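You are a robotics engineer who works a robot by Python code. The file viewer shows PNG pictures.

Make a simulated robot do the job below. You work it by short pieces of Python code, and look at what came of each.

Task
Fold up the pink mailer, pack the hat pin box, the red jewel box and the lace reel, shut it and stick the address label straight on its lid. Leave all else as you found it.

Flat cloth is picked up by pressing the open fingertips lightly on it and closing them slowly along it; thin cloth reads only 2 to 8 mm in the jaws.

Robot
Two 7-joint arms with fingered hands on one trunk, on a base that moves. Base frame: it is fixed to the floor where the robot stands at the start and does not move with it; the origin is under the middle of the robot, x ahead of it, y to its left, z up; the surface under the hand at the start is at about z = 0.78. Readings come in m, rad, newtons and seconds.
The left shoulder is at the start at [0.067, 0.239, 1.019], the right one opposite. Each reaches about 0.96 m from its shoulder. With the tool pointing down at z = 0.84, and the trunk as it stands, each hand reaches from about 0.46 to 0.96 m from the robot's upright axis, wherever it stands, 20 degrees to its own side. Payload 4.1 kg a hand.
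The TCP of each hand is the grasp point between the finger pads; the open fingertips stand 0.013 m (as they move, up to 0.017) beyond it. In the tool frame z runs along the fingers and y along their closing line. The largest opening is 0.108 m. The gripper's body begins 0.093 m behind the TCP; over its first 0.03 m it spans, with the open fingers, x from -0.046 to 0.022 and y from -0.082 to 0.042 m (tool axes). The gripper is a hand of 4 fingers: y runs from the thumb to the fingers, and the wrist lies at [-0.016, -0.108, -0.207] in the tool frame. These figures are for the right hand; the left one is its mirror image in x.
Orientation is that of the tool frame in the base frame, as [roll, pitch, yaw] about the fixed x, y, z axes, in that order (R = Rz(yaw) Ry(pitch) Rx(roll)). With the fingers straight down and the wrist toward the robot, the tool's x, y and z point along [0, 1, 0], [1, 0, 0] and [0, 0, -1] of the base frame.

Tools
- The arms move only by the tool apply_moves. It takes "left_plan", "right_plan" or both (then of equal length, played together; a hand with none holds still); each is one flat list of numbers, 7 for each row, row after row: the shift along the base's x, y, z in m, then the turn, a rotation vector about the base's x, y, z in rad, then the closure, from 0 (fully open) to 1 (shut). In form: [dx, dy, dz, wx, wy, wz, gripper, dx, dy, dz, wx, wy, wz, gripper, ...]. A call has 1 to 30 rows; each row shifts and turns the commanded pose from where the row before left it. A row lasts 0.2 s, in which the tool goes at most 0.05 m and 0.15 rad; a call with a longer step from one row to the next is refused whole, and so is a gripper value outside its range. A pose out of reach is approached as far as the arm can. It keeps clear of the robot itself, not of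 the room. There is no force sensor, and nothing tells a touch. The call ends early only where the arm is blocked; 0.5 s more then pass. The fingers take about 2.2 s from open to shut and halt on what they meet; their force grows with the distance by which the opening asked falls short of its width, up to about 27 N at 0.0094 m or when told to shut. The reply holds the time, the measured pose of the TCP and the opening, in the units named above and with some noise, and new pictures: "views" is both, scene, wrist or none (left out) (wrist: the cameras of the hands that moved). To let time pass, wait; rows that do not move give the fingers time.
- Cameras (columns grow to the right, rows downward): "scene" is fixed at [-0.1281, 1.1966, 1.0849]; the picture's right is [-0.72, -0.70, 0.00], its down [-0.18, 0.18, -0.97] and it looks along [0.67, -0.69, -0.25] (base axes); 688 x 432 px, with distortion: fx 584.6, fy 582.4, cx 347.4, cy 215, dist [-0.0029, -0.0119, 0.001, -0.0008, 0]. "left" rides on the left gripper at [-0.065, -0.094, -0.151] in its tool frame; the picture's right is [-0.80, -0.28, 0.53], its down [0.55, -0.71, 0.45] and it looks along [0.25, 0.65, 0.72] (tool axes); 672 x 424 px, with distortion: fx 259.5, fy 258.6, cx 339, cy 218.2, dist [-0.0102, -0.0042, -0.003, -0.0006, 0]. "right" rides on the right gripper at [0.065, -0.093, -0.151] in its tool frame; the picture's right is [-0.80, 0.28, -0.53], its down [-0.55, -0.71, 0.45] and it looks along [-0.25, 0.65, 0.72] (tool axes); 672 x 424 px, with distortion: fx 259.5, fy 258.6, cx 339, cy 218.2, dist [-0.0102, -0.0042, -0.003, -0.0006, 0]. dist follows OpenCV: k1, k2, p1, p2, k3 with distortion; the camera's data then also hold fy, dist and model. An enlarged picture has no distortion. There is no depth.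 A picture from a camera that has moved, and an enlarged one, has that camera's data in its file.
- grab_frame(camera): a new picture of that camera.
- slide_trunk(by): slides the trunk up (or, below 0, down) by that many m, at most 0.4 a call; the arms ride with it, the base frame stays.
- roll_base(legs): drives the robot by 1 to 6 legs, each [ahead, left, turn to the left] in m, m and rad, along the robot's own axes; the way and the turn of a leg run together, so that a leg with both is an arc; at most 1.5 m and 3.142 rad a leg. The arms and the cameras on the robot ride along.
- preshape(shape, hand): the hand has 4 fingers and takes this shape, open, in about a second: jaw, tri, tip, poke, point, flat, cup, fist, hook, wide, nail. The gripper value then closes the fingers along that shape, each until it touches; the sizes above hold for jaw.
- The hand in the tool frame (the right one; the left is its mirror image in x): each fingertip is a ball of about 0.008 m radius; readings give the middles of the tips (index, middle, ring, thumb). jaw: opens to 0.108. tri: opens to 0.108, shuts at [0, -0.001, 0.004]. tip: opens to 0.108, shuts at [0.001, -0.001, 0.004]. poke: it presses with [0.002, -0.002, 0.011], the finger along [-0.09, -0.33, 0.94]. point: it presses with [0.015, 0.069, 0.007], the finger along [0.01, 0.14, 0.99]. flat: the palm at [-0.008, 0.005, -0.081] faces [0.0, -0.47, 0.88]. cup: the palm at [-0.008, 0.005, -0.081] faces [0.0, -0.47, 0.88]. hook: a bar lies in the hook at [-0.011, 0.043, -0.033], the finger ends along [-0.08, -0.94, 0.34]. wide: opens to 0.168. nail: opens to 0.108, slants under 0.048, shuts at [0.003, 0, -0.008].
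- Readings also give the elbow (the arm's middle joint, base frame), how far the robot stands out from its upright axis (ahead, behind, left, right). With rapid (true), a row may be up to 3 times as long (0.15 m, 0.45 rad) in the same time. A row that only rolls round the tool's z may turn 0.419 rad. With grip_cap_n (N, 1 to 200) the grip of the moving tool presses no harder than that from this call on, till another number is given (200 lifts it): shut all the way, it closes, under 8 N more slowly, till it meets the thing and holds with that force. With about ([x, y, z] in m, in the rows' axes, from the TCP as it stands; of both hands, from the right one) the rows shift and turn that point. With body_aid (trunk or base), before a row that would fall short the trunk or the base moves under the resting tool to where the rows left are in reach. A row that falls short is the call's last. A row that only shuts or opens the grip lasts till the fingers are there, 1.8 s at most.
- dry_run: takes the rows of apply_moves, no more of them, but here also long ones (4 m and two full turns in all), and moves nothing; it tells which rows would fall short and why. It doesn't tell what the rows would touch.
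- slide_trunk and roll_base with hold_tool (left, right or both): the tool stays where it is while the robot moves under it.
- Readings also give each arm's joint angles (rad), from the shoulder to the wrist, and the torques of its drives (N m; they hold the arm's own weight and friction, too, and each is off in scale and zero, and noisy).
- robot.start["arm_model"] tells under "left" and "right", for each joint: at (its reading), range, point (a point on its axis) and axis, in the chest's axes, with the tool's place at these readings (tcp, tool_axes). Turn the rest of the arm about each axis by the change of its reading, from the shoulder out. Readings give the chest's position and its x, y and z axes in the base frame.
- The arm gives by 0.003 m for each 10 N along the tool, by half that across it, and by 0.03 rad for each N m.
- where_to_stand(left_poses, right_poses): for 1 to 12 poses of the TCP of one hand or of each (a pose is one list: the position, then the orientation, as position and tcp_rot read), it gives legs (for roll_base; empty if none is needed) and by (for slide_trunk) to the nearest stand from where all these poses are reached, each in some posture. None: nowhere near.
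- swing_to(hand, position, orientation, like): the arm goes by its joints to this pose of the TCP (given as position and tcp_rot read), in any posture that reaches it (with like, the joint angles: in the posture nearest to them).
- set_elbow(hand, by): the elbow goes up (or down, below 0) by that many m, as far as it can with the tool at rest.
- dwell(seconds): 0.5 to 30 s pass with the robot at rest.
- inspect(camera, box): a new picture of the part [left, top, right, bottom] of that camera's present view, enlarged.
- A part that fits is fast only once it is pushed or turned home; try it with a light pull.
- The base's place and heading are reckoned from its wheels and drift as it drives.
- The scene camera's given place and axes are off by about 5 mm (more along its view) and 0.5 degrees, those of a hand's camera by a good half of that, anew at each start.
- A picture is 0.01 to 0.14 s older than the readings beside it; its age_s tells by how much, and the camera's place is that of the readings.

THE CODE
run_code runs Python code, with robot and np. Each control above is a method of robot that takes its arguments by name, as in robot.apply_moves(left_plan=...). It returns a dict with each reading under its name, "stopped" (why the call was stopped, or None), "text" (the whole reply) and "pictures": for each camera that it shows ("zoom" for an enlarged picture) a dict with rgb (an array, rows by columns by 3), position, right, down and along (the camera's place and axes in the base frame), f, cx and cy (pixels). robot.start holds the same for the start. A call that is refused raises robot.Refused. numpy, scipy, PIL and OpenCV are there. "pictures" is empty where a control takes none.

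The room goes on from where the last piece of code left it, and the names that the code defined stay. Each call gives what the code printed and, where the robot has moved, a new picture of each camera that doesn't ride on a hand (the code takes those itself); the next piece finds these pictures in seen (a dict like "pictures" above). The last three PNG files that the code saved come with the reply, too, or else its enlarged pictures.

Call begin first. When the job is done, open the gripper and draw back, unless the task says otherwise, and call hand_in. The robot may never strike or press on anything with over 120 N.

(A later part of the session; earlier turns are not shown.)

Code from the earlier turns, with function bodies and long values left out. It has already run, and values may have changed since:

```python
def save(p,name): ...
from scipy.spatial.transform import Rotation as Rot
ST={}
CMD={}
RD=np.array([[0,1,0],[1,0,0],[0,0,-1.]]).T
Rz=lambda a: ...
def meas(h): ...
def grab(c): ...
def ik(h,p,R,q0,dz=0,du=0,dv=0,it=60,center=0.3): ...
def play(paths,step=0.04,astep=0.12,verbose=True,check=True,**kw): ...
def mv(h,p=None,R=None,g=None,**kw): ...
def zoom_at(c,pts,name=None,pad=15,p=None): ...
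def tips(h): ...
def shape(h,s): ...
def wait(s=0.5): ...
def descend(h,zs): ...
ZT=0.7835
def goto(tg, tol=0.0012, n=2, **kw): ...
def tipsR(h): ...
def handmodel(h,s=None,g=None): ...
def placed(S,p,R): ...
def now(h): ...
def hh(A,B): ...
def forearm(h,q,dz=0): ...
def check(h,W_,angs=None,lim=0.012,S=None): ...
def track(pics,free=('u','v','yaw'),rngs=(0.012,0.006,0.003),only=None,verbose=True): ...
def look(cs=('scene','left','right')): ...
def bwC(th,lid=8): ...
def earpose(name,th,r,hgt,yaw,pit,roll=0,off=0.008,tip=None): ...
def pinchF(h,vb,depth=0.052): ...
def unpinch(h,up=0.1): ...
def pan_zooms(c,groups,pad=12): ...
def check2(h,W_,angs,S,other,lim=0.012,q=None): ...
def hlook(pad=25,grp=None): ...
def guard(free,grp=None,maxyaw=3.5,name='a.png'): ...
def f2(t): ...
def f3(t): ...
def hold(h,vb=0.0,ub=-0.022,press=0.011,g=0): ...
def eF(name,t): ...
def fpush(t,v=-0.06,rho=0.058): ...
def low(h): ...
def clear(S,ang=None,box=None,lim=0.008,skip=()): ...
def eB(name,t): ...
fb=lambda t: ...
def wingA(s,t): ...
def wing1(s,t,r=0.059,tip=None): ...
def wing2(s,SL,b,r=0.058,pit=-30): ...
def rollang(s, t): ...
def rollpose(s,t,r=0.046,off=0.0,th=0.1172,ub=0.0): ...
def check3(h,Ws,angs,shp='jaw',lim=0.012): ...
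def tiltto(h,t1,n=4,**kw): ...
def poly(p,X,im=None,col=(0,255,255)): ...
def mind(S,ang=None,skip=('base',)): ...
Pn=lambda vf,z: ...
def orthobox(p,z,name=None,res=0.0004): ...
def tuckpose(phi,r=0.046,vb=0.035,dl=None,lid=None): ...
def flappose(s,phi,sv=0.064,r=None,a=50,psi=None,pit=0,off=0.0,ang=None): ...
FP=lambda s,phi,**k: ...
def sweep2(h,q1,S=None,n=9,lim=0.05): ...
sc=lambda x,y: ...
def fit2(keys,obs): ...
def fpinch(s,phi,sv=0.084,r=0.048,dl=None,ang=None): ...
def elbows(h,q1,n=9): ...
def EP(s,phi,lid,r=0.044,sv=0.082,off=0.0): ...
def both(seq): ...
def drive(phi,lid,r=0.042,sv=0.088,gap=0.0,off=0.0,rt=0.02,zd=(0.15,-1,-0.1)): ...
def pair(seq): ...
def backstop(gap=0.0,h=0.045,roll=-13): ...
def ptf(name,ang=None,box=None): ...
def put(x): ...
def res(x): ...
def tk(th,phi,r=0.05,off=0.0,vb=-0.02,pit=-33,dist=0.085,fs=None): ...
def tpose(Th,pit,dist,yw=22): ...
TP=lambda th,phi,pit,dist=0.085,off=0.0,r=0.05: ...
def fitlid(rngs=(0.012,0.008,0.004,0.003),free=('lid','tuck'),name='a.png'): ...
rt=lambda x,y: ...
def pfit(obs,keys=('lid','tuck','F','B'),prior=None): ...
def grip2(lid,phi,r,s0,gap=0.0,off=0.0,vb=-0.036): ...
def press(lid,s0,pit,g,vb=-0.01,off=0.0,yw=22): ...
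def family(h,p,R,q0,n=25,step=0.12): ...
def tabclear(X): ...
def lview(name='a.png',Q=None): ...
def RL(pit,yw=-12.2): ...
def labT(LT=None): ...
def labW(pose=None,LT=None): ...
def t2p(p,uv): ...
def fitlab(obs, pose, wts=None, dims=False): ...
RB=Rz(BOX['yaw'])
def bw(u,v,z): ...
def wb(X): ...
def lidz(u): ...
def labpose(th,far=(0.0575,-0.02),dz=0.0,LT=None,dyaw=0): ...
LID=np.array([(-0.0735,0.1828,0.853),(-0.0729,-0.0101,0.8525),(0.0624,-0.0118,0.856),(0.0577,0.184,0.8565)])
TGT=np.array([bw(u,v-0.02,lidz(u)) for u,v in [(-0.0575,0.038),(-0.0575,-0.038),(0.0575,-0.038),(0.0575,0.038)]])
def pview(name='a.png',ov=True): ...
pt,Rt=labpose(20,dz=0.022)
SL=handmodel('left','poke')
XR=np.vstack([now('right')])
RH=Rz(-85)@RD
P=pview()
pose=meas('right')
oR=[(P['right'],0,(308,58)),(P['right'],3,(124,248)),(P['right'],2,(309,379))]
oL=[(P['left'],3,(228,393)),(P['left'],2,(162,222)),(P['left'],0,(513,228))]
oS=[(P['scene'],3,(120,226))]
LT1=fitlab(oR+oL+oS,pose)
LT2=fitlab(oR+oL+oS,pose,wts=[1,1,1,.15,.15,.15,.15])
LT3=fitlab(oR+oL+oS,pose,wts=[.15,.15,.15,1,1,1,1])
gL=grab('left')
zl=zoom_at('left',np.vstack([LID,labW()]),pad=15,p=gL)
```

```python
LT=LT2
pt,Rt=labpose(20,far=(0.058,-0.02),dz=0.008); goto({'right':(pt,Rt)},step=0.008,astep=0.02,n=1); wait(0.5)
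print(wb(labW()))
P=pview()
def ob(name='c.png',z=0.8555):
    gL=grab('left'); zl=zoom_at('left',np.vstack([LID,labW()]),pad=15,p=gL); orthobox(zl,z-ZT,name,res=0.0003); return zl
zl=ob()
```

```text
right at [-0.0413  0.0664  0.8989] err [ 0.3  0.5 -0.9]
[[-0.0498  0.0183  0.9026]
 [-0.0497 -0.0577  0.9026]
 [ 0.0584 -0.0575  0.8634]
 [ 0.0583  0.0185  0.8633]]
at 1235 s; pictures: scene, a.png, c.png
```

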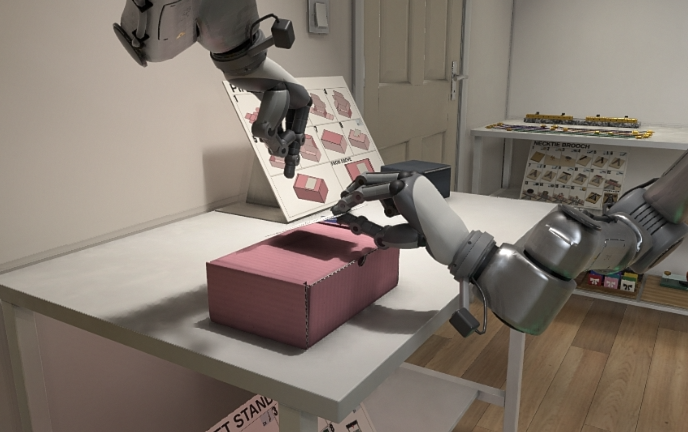

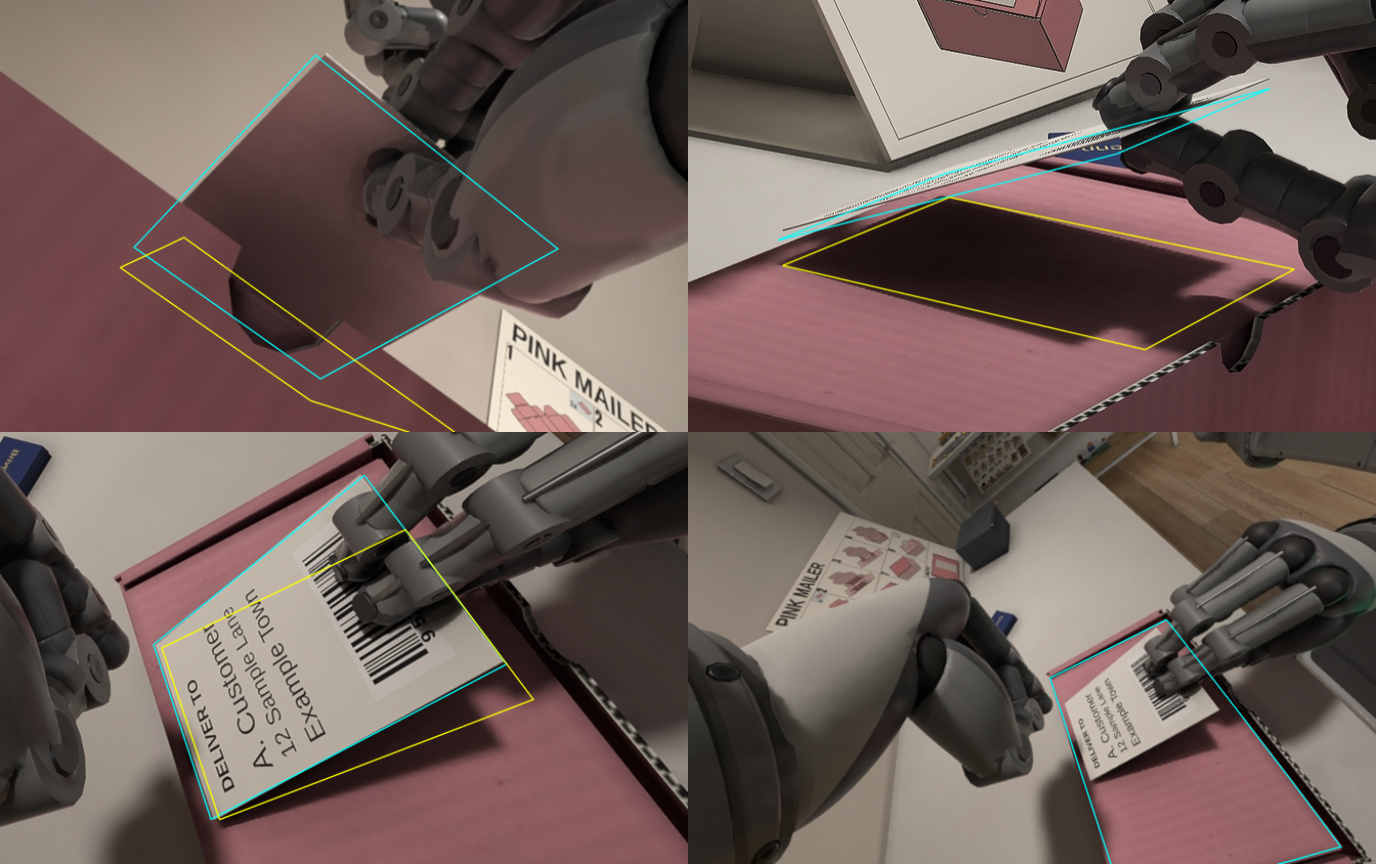

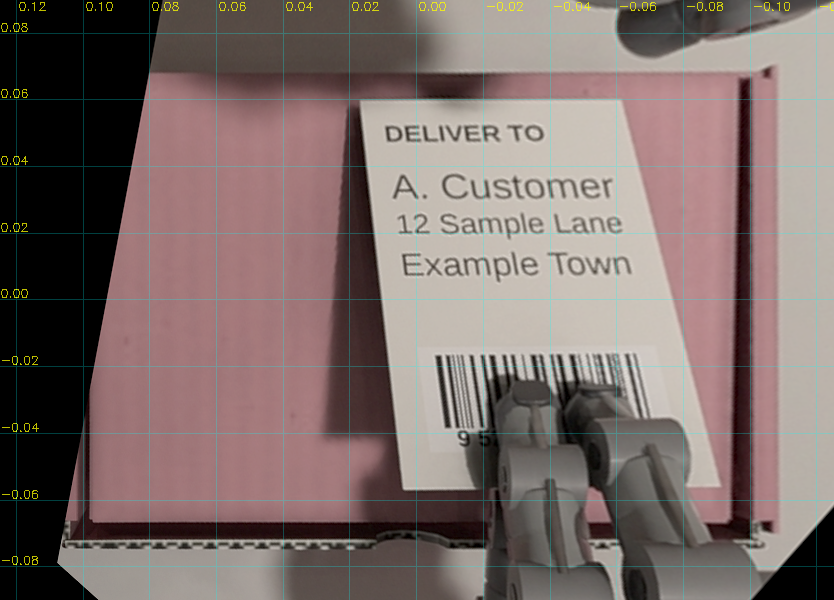

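```python
p,R=CMD['right']; mv('right',p+[0,0,-0.0085],R,step=0.003); resync_=None; wait(0.6)
print(wb(labW()))
P=pview(ov=False); zl=ob()
s=zoom_at('scene',np.vstack([TGT[2:],TGT[2:]+[-0.02,0,0.01]]),pad=10); save(s,'b.png')
```

```text
right at [-0.0411  0.0653  0.8909] err mm [ 0.5 -0.6 -0.4] rot [ 0.001 -0.003  0.003] w 0.0009
[[-0.0495  0.0173  0.8948]
 [-0.0493 -0.0587  0.8948]
 [ 0.0589 -0.0583  0.8556]
 [ 0.0586  0.0177  0.8557]]
at 1236 s; pictures: scene, a.png, c.png, b.png
```

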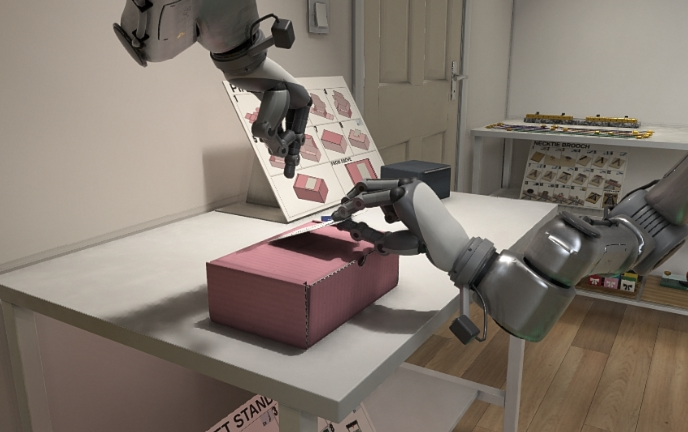

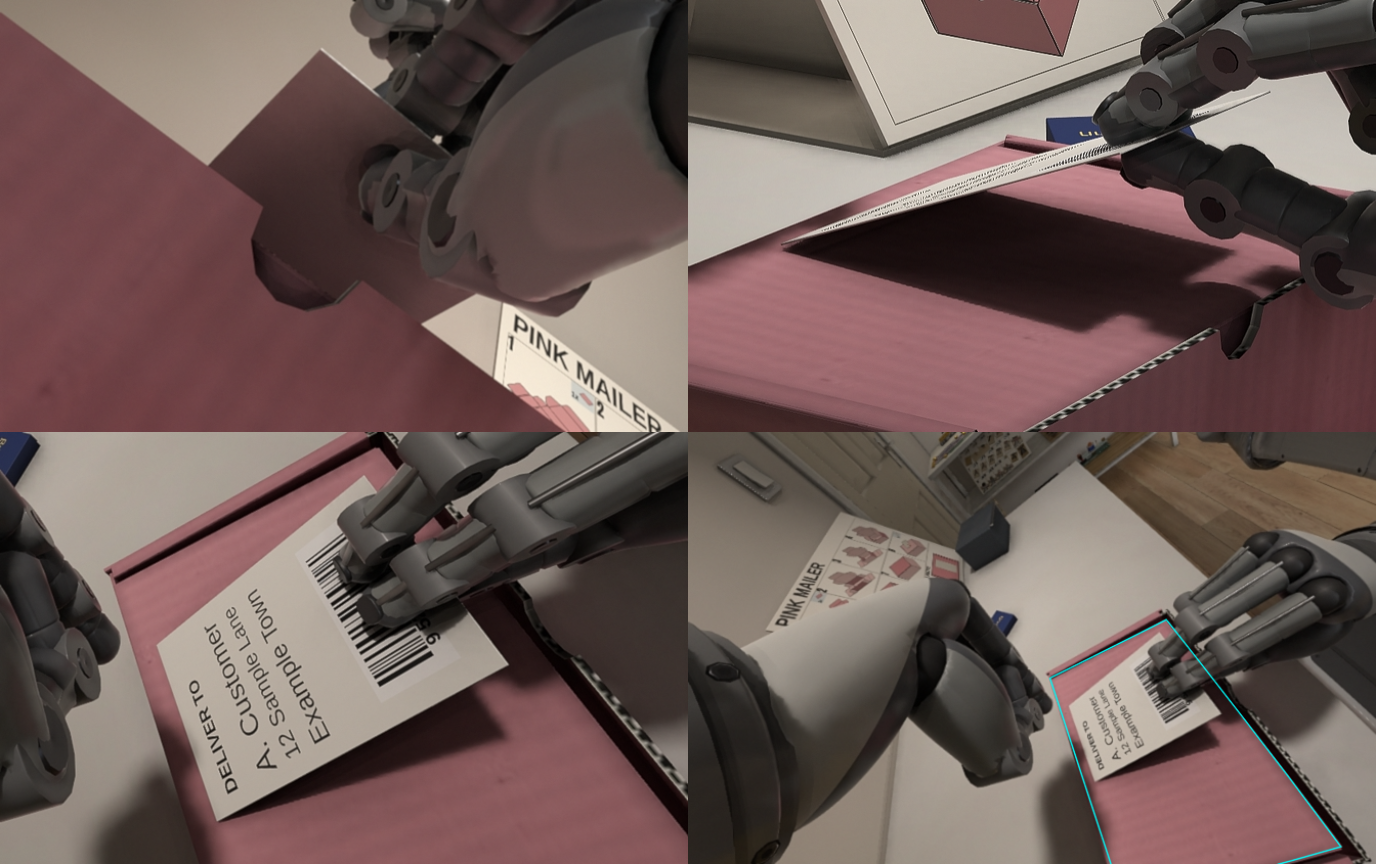

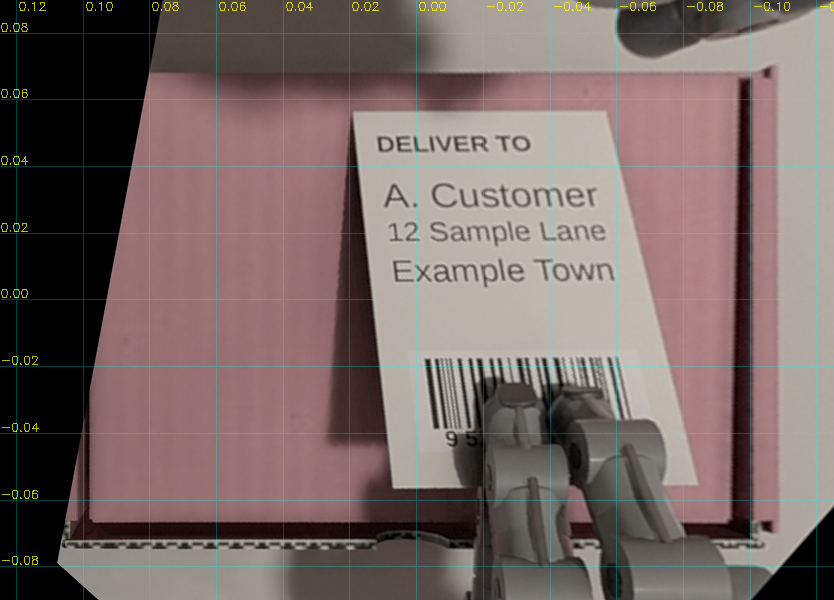

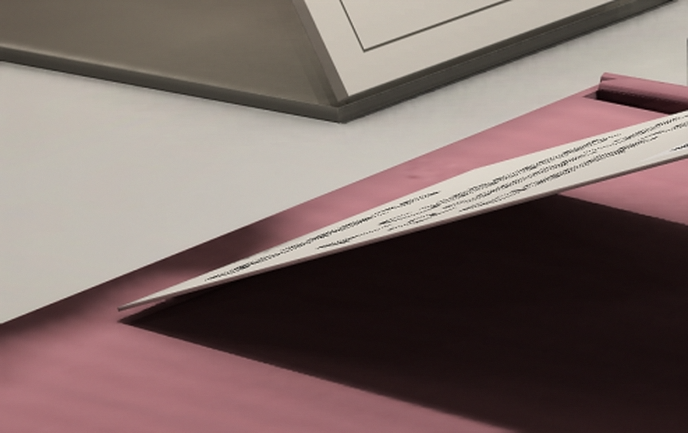

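```python
p,R=CMD['right']; mv('right',p+RB@np.array([0.001,0,-0.0035]),R,step=0.002); wait(0.5)
tipoff=RH@(tipsR('left')[0]*[-1,1,1])
def ltip(u,v,z): return bw(u,v,z)-tipoff
goto({'left':(ltip(0.050,-0.019,0.880),RH)},step=0.015)
print(wb(tips('left')[0]))
P=pview(ov=False); zl=ob()
s=zoom_at('scene',np.vstack([TGT[2:],TGT[2:]+[-0.02,0,0.03]]),pad=10); save(s,'b.png')
```

```text
right at [-0.0394  0.066   0.8891] err mm [1.3 0.  1.3] rot [ 0.    -0.005  0.002] w 0.0009
left at [0.0475 0.0676 0.8815] err [ 0.2 -1.2 -1.4]
[ 0.0502 -0.0202  0.8786]
at 1242 s; pictures: scene, a.png, c.png, b.png
```

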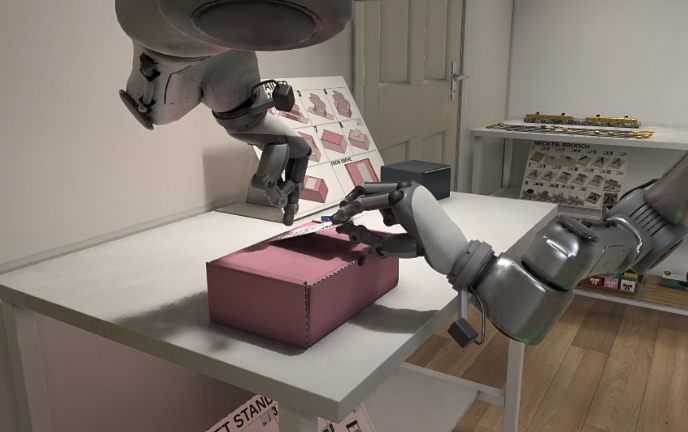

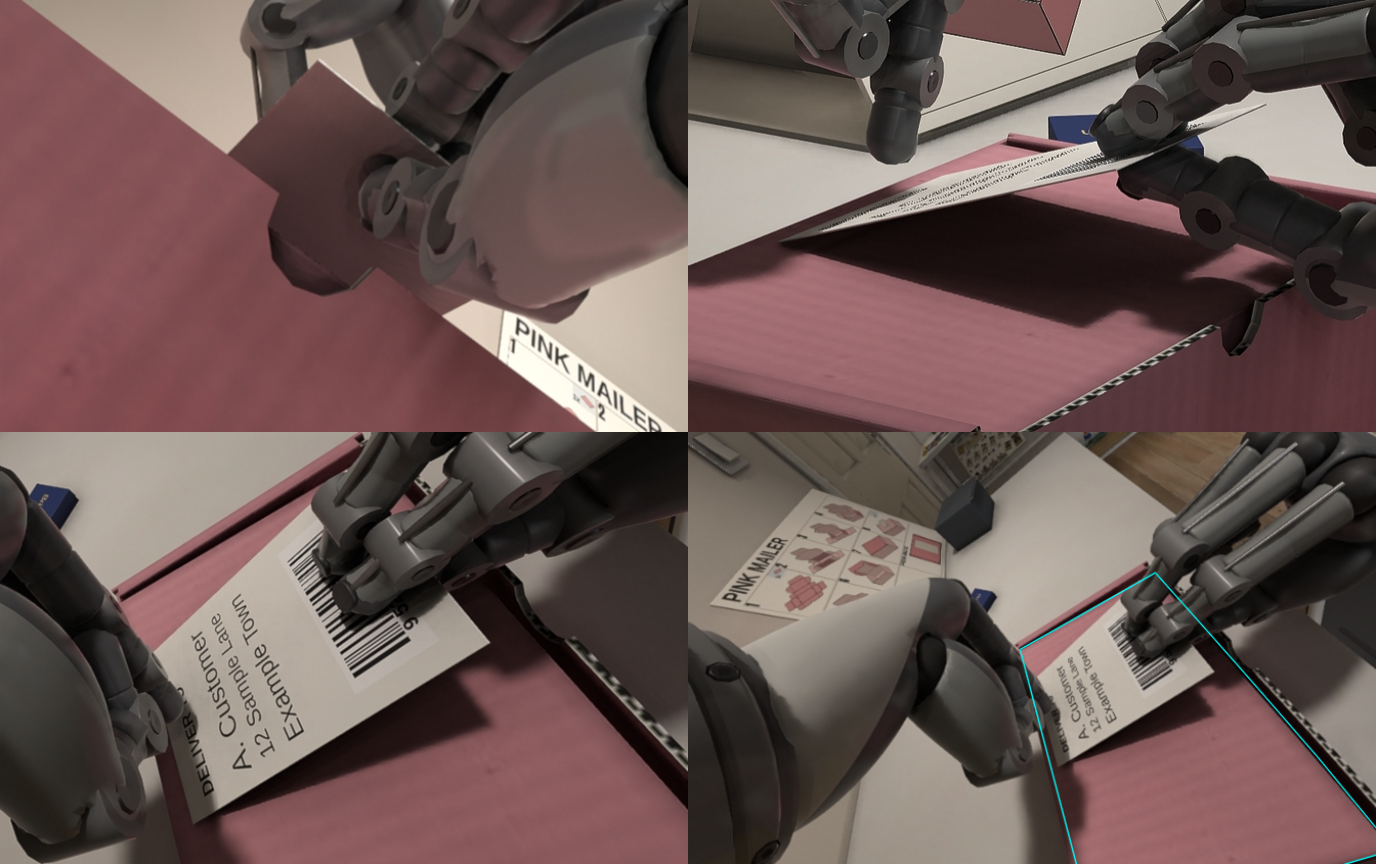

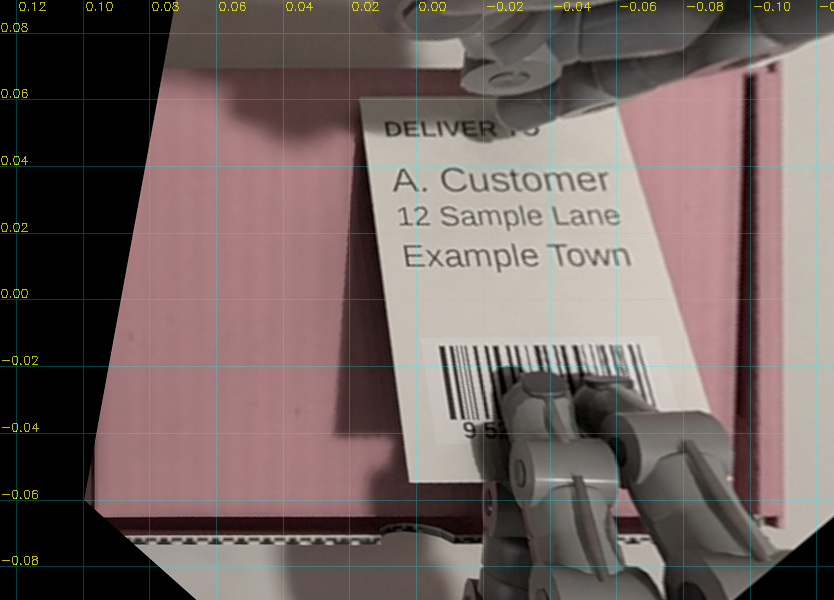

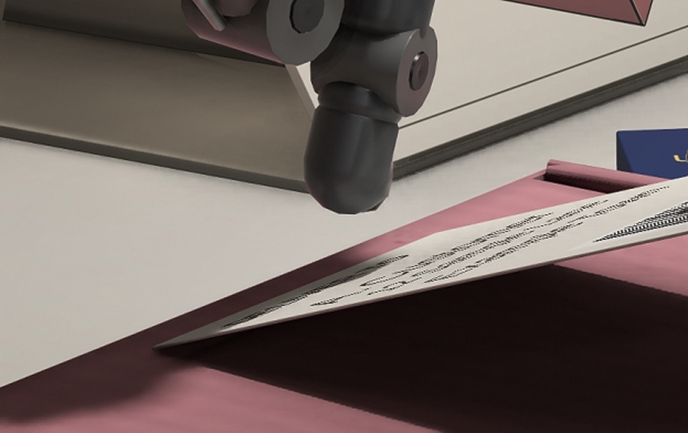

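```python
z0=CMD['left'][0][2]; print(z0)
descend('left',[z0-0.006,z0-0.009,z0-0.012,z0-0.014]); wait(0.5)
print(meas('left')[0]-CMD['left'][0],tipsR('left')[0],wb(tips('left')[0]))
P=pview(ov=False)
s=zoom_at('scene',np.vstack([TGT[2:],TGT[2:]+[-0.02,0,0.03]]),pad=10); save(s,'b.png')
```

```text
0.8828999999999999
0.8769 meas 0.8756 tips z [0.8727 0.9266 0.9351 0.9197] tq [22.91, 5.02, 8.87, -0.16, 1.21, -0.21, -0.11]
0.8739 meas 0.8732 tips z [0.8703 0.9242 0.9327 0.9173] tq [23.12, 4.9, 8.75, -0.41, 1.34, -0.18, -0.17]
0.8709 meas 0.8721 tips z [0.8686 0.9231 0.9317 0.9162] tq [20.49, 4.77, 7.16, 0.57, 0.75, 0.22, -0.15]
0.8689 meas 0.8727 tips z [0.8705 0.9237 0.9322 0.9168] tq [19.62, 5.32, 5.16, 0.6, 0.15, 0.28, -0.25]
[ 0.0008 -0.0028  0.0039] [0.0033 0.0006 0.0034] [ 0.0506 -0.0218  0.8694]
at 1246 s; pictures: scene, a.png, b.png
```

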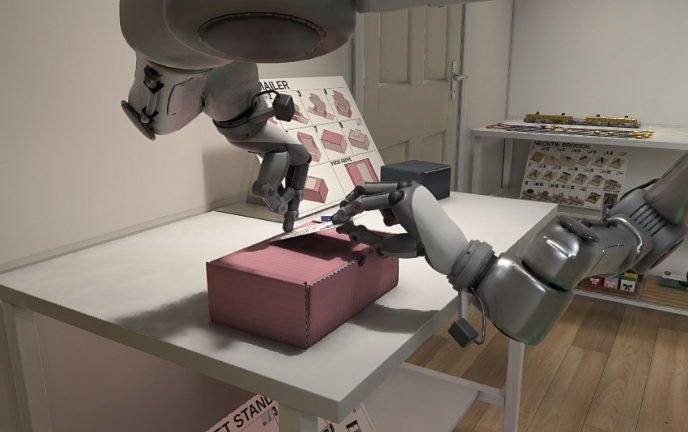

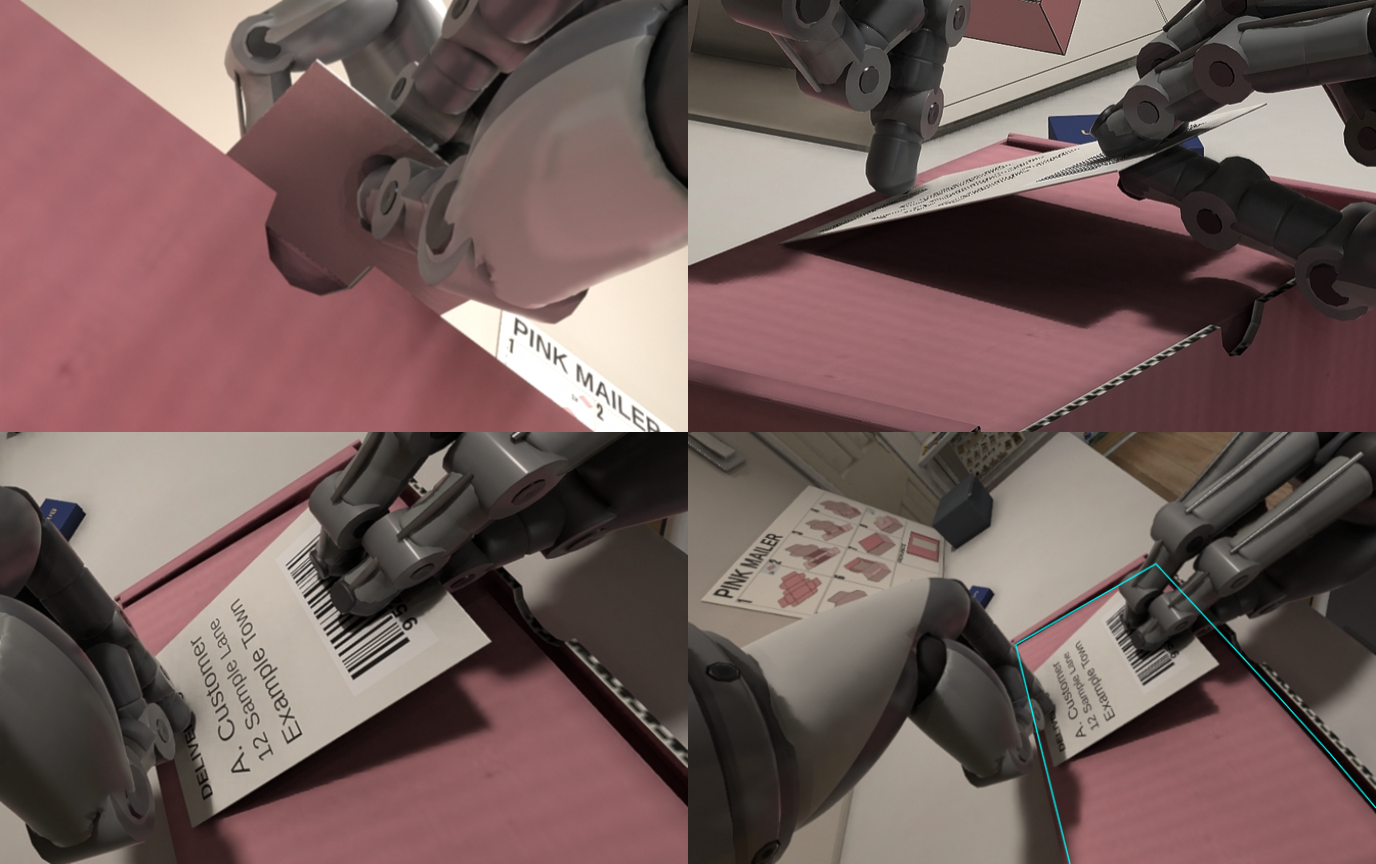

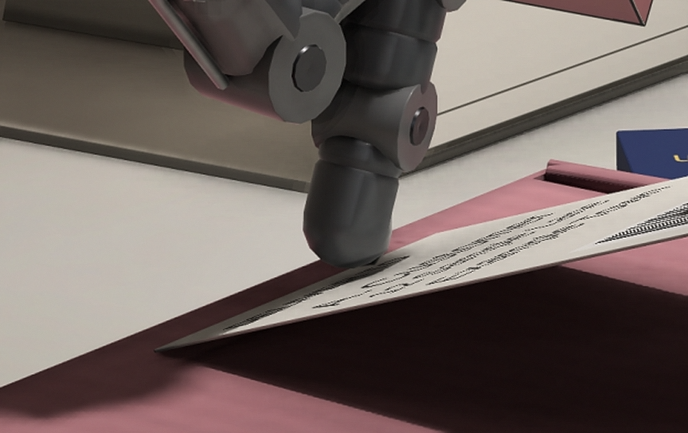

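```python
p,R=CMD['right']; mv('right',p+[0,0,0.002],R,0.91,step=0.002); wait(0.8)
print(tipsR('right'),wb(tips('right')))
print(meas('left')[0]-CMD['left'][0],wb(tips('left')[0]))
print(clear(now('right'),lim=0.015))
P=pview(ov=False); zl=ob()
```

```text
right at [-0.0381  0.0668  0.8901] err mm [2.5 0.9 0.3] rot [-0.001 -0.002  0.003] w 0.0047
[[ 0.0064  0.0097  0.0034]
 [-0.0096  0.0079  0.0029]
 [-0.0266 -0.0044 -0.0705]
 [ 0.0021 -0.0111  0.0006]] [[-0.0274 -0.0114  0.8982]
 [-0.0278 -0.0275  0.8984]
 [-0.1018 -0.0463  0.9007]
 [-0.0335 -0.0182  0.8788]]
[ 0.0004 -0.0005  0.0031] [ 0.0515 -0.0209  0.8682]
['F~thumb 2', 'lid~thumb 8', 'tuck~thumb 8']
at 1247 s; pictures: scene, a.png, c.png
```

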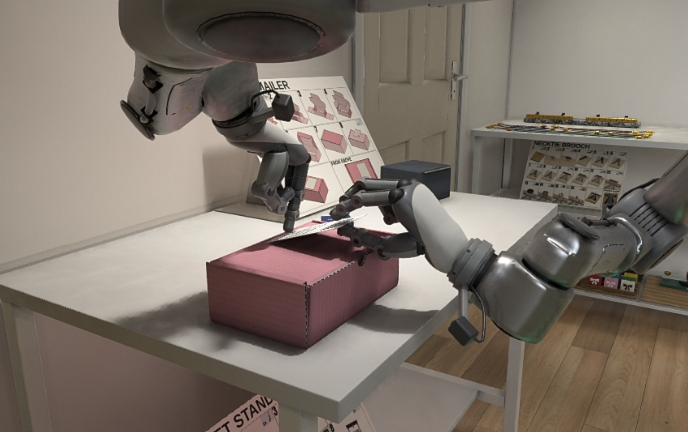

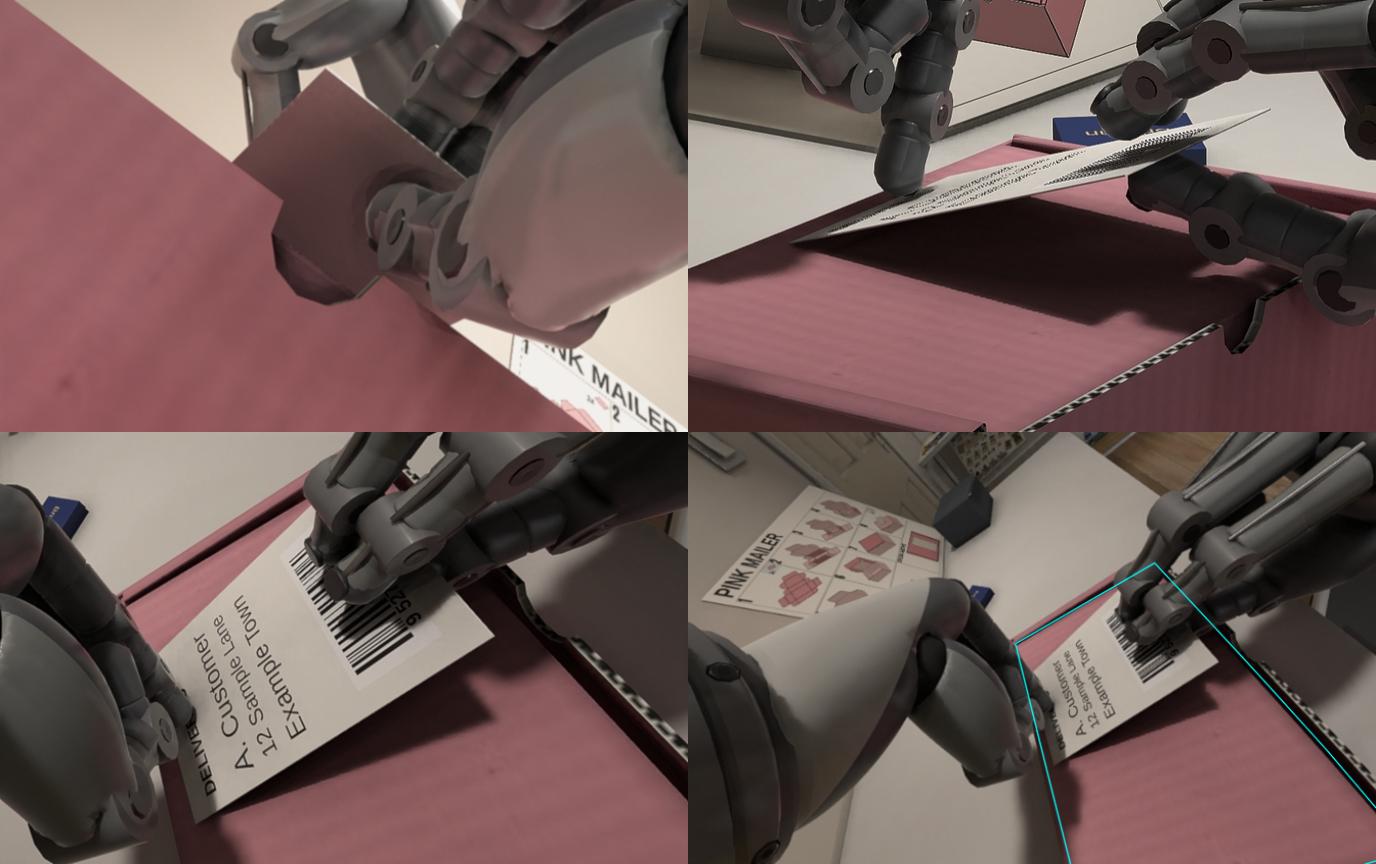

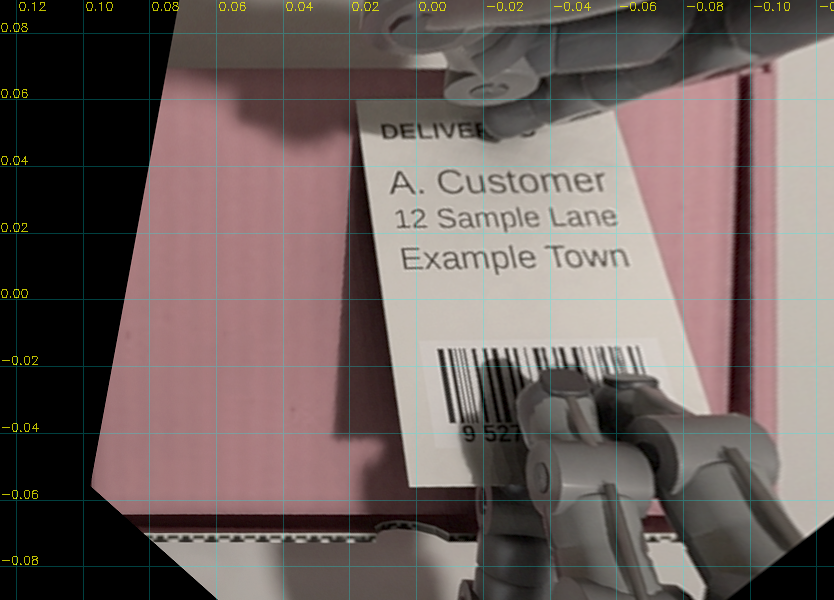

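```python
p,R=meas('right'); S=handmodel('right'); tt=tipsR('right')[3]; T0=wb(p+R@tt); R0=CMD['right'][1]; off=CMD['right'][0]-p
def thp(u,z,dp):
    Rn=Rot.from_rotvec(RB[:,1]*np.radians(dp)).as_matrix()@R0
    return bw(u,T0[1],z)-Rn@tt,Rn
WD=[thp(-0.040,0.877,5),thp(-0.047,0.874,10),thp(-0.054,0.872,12),thp(-0.061,0.8705,12),thp(-0.068,0.870,12),thp(-0.078,0.871,12)]
check('right',WD,lim=0.02)
play({'right':[(p_+off,R_,0.91) for p_,R_ in WD[:2]]},step=0.003,astep=0.03); wait(0.5)
print(wb(tips('right'))); print(meas('left')[0]-CMD['left'][0],wb(tips('left')[0]))
P=pview(ov=False); zl=ob()
```

```text
0 [-0.0435  0.0668  0.8881] e0.000 m0.54 ['F~thumb 6', 'lid~thumb tip 16', 'lid~thumb 10', 'tuck~thumb 10'] index tip~thumb 61
1 [-0.0495  0.0668  0.8848] e0.000 m0.49 ['F~thumb 7', 'lid~thumb tip 13', 'lid~thumb 10', 'tuck~thumb 10'] index tip~thumb 67
2 [-0.0562  0.0667  0.8827] e0.000 m0.46 ['F~thumb tip 18', 'F~thumb 5', 'lid~thumb tip 11', 'lid~thumb 11', 'tuck~thumb tip 15', 'tuck~thumb 10'] index tip~thumb 74
3 [-0.0632  0.0666  0.8812] e0.000 m0.45 ['F~thumb tip 12', 'F~thumb 6', 'lid~thumb tip 10', 'lid~thumb 10', 'tuck~thumb tip 11', 'tuck~thumb 10'] index tip~thumb 81
4 [-0.0702  0.0665  0.8807] e0.000 m0.44 ['F~thumb tip 8', 'F~thumb 6', 'lid~thumb tip 10', 'lid~thumb 11', 'tuck~thumb tip 10', 'tuck~thumb 11'] index tip~thumb 88
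5 [-0.0801  0.0664  0.8817] e0.000 m0.41 ['F~thumb tip 8', 'F~thumb 10', 'lid~thumb tip 14', 'lid~thumb 18', 'tuck~thumb tip 13', 'tuck~thumb 17'] index tip~thumb 97
right at [-0.0512  0.0651  0.8842] err mm [ 0.9 -0.7 -0.4] rot [0.005 0.002 0.001] w 0.0112
[[-0.0393 -0.013   0.8915]
 [-0.0396 -0.0291  0.8917]
 [-0.1119 -0.0482  0.9059]
 [-0.0471 -0.0204  0.8755]]
[ 0.0012 -0.0017  0.0001] [ 0.0511 -0.015   0.8686]
at 1250 s; pictures: scene, a.png, c.png
```

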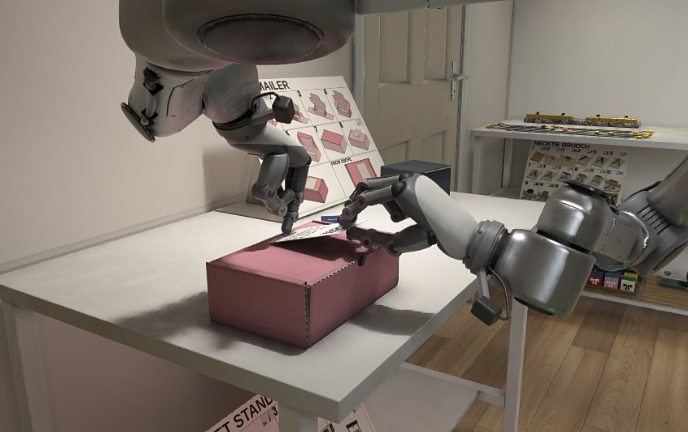

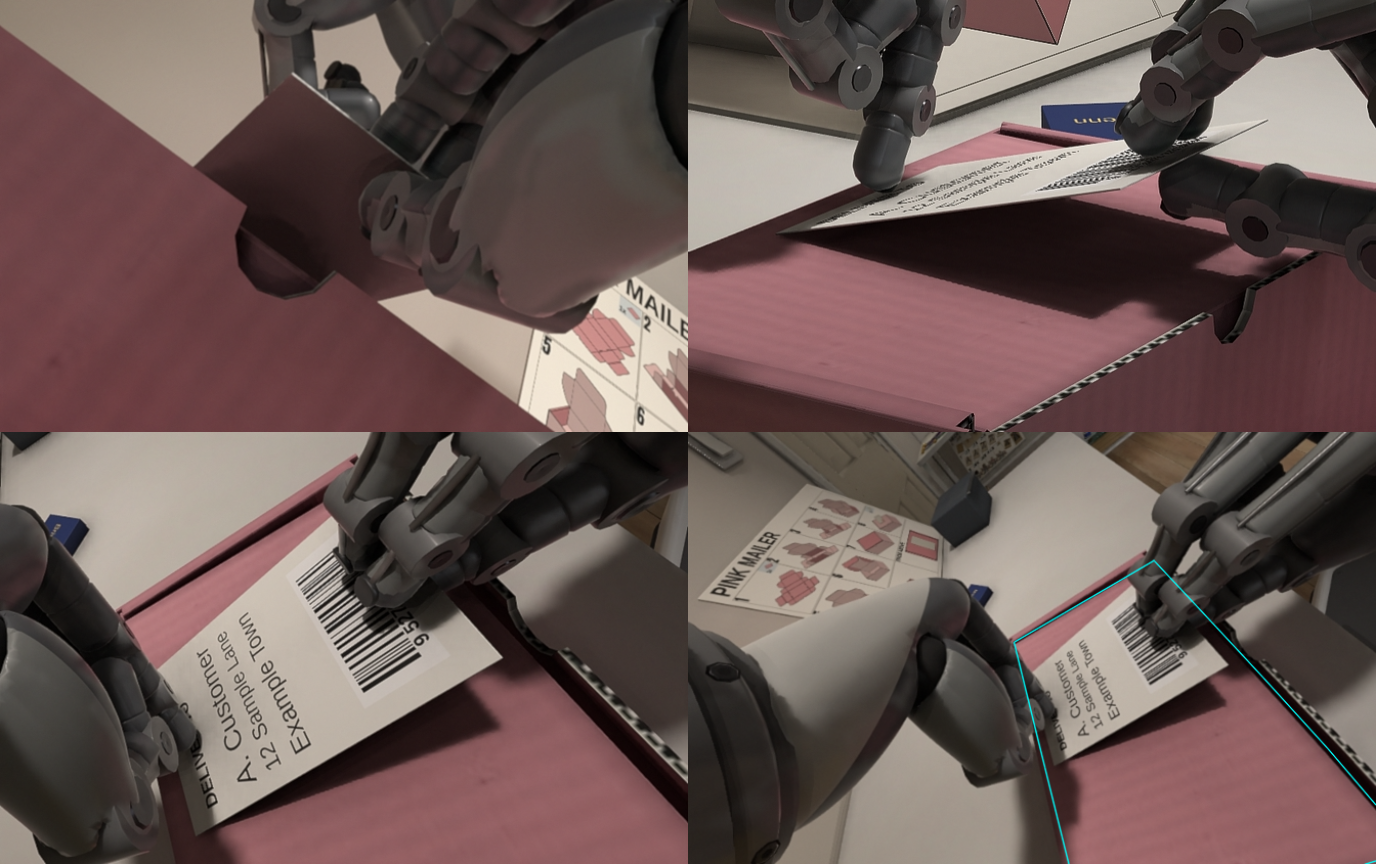

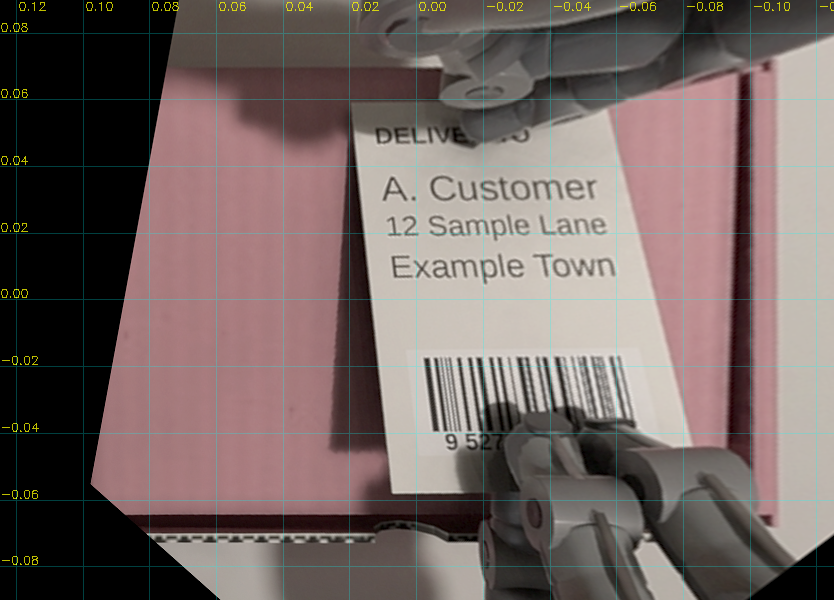

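```python
pl,Rl=CMD['left']
play({'right':[(p_+off,R_,0.89) for p_,R_ in WD[2:4]],'left':[(pl+[0,0,-0.0005],Rl,0.0),(pl+[0,0,-0.001],Rl,0.0)]},step=0.002,astep=0.02); wait(0.5)
print(wb(tips('right'))); print(meas('left')[0]-CMD['left'][0],wb(tips('left')[0]))
P=pview(ov=False); zl=ob()
```

```text
right at [-0.0645  0.0651  0.8812] err mm [ 1.2 -0.5  0.2] rot [ 0.004  0.002 -0.001] w 0.0123
left at [0.0484 0.0676 0.8668] err mm [ 1.2 -1.2 -1.1] rot [-0.002 -0.002 -0.001] w 0.0001
[[-0.0505 -0.0097  0.8903]
 [-0.0494 -0.0283  0.8922]
 [-0.1166 -0.0496  0.8991]
 [-0.0606 -0.022   0.8679]]
[ 0.0011 -0.001  -0.0007] [ 0.0531 -0.021   0.8637]
at 1252 s; pictures: scene, a.png, c.png
```

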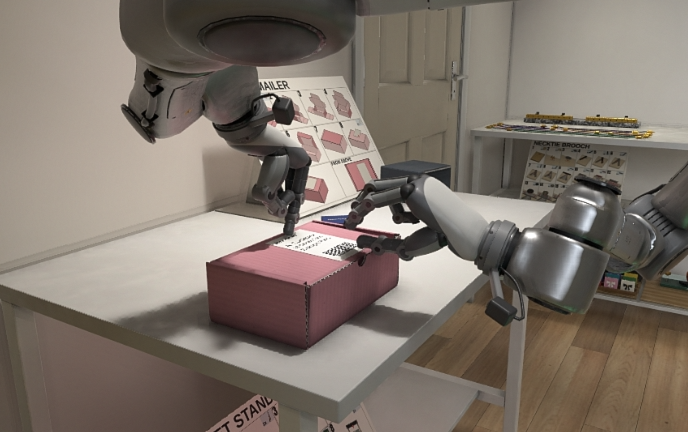

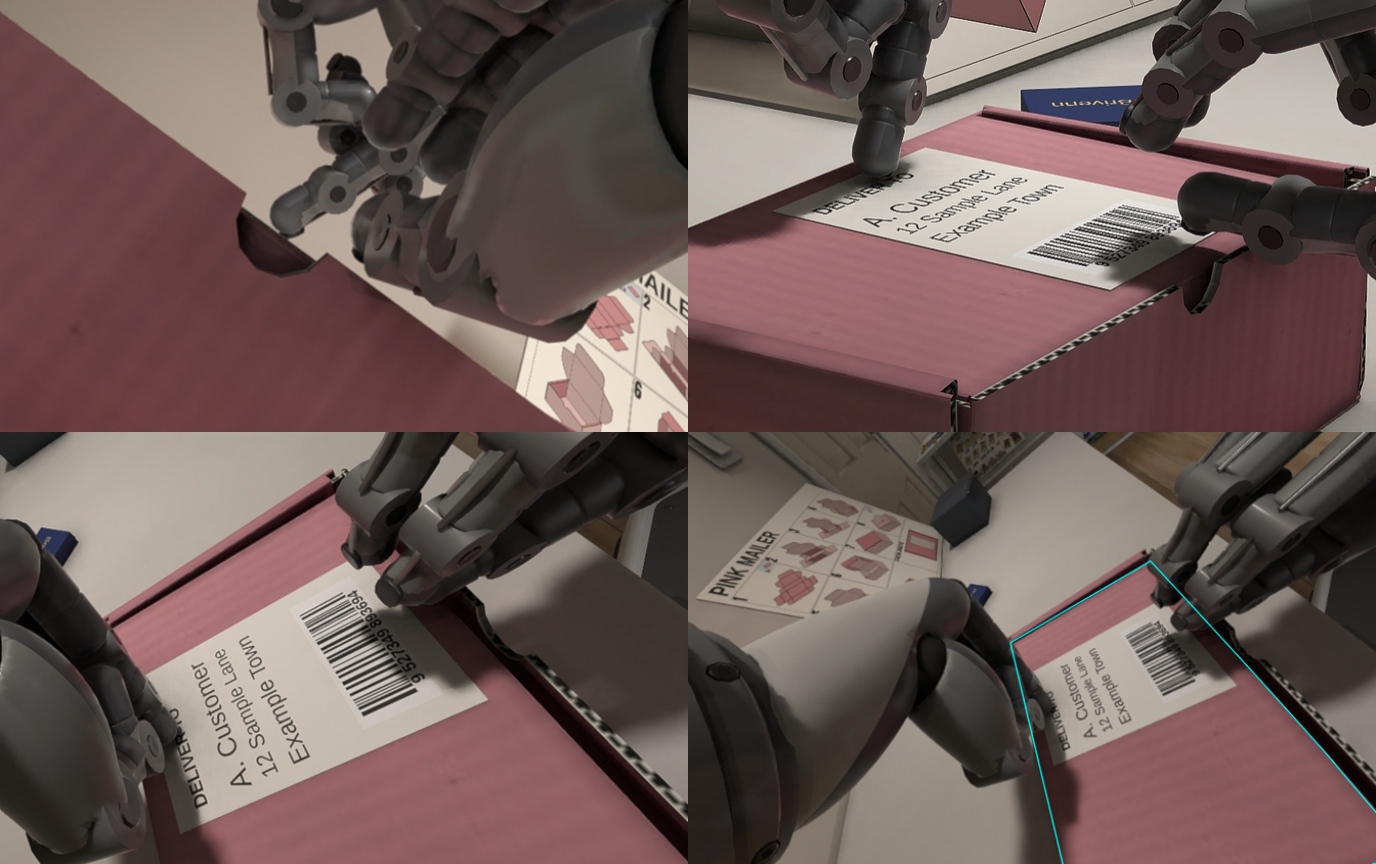

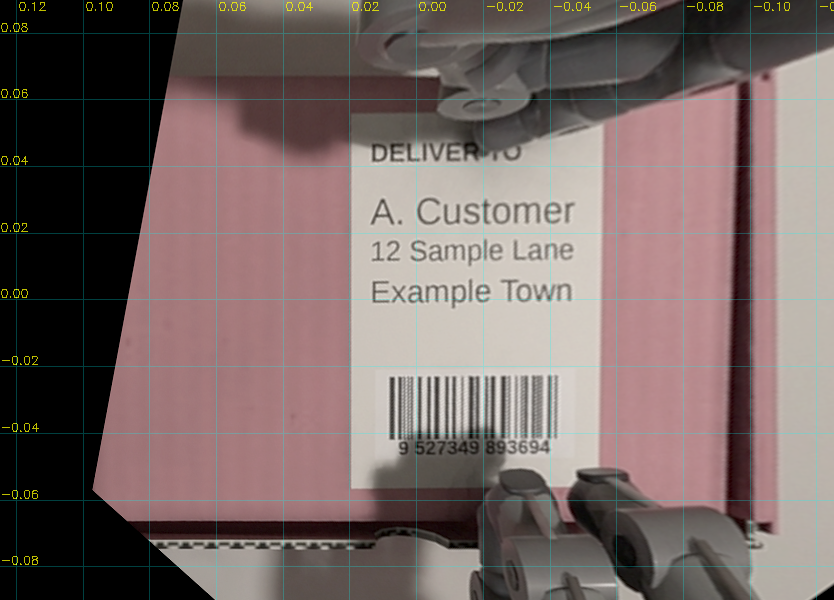

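```python
p,R=CMD['right']
Wr=[(p+RB@np.array([-0.03,0,0.006]),R),(p+RB@np.array([-0.06,-0.02,0.05]),R),(p+RB@np.array([-0.07,-0.10,0.10]),R)]
check('right',Wr,lim=0.01)
play({'right':[(a,b,0.89) for a,b in Wr]},step=0.015)
z0=CMD['left'][0][2]
descend('left',[z0-0.002,z0-0.004,z0-0.005]); wait(1.0)
print(meas('left')[0]-CMD['left'][0],tipsR('left')[0],wb(tips('left')[0]),ST['left_joint torques'])
mv('left',CMD['left'][0]+[0,0,0.025],None,step=0.008); wait(0.5); print(ST['left_joint torques'])
def ob2(name='c.png',z=0.8545,c='left'):
    gL=grab(c); zl=zoom_at(c,LID,pad=15,p=gL); orthobox(zl,z-ZT,name,res=0.0003); return zl
zl=ob2(); s=zoom_at('scene',np.vstack([LID,LID-[0,0,0.075],LID+[0,0,0.03]]),pad=10); save(s,'b.png')
```

```text
0 [-0.0957  0.0653  0.887 ] e0.000 m0.38 [] index tip~thumb 111
1 [-0.1255  0.045   0.931 ] e0.000 m0.19 [] index~camera 127
2 [-0.1346 -0.0351  0.981 ] e0.032 m0.00 [] index tip~palm 158
right at [-0.1337 -0.0351  0.98  ] err mm [ 0.9  0.  -1. ] rot [0.001 0.005 0.   ] w 0.0136
0.8659 meas 0.8668 tips z [0.8642 0.9178 0.9263 0.9109] tq [20.73, 4.61, 6.68, -0.73, 0.57, -0.11, -0.38]
0.8639 meas 0.8675 tips z [0.8654 0.9185 0.9271 0.912 ] tq [18.62, 5.13, 5.47, -0.74, 0.13, 0.16, -0.24]
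0.8629 meas 0.8681 tips z [0.8648 0.9191 0.9277 0.9119] tq [17.92, 3.99, 4.74, -0.7, -0.1, 0.07, -0.44]
[ 0.0002 -0.002   0.0052] [0.0019 0.0005 0.0033] [ 0.0513 -0.0207  0.8648] [17.75, 4.84, 4.28, -0.1, -0.19, 0.1, -0.32]
left at [0.0483 0.0683 0.8874] err mm [ 1.  -0.4 -0.5] rot [-0.    -0.002 -0.001] w 0.0001
[23.13, 5.03, 8.96, -0.19, 1.26, -0.12, -0.18]
at 1261 s; pictures: scene, c.png, b.png
```

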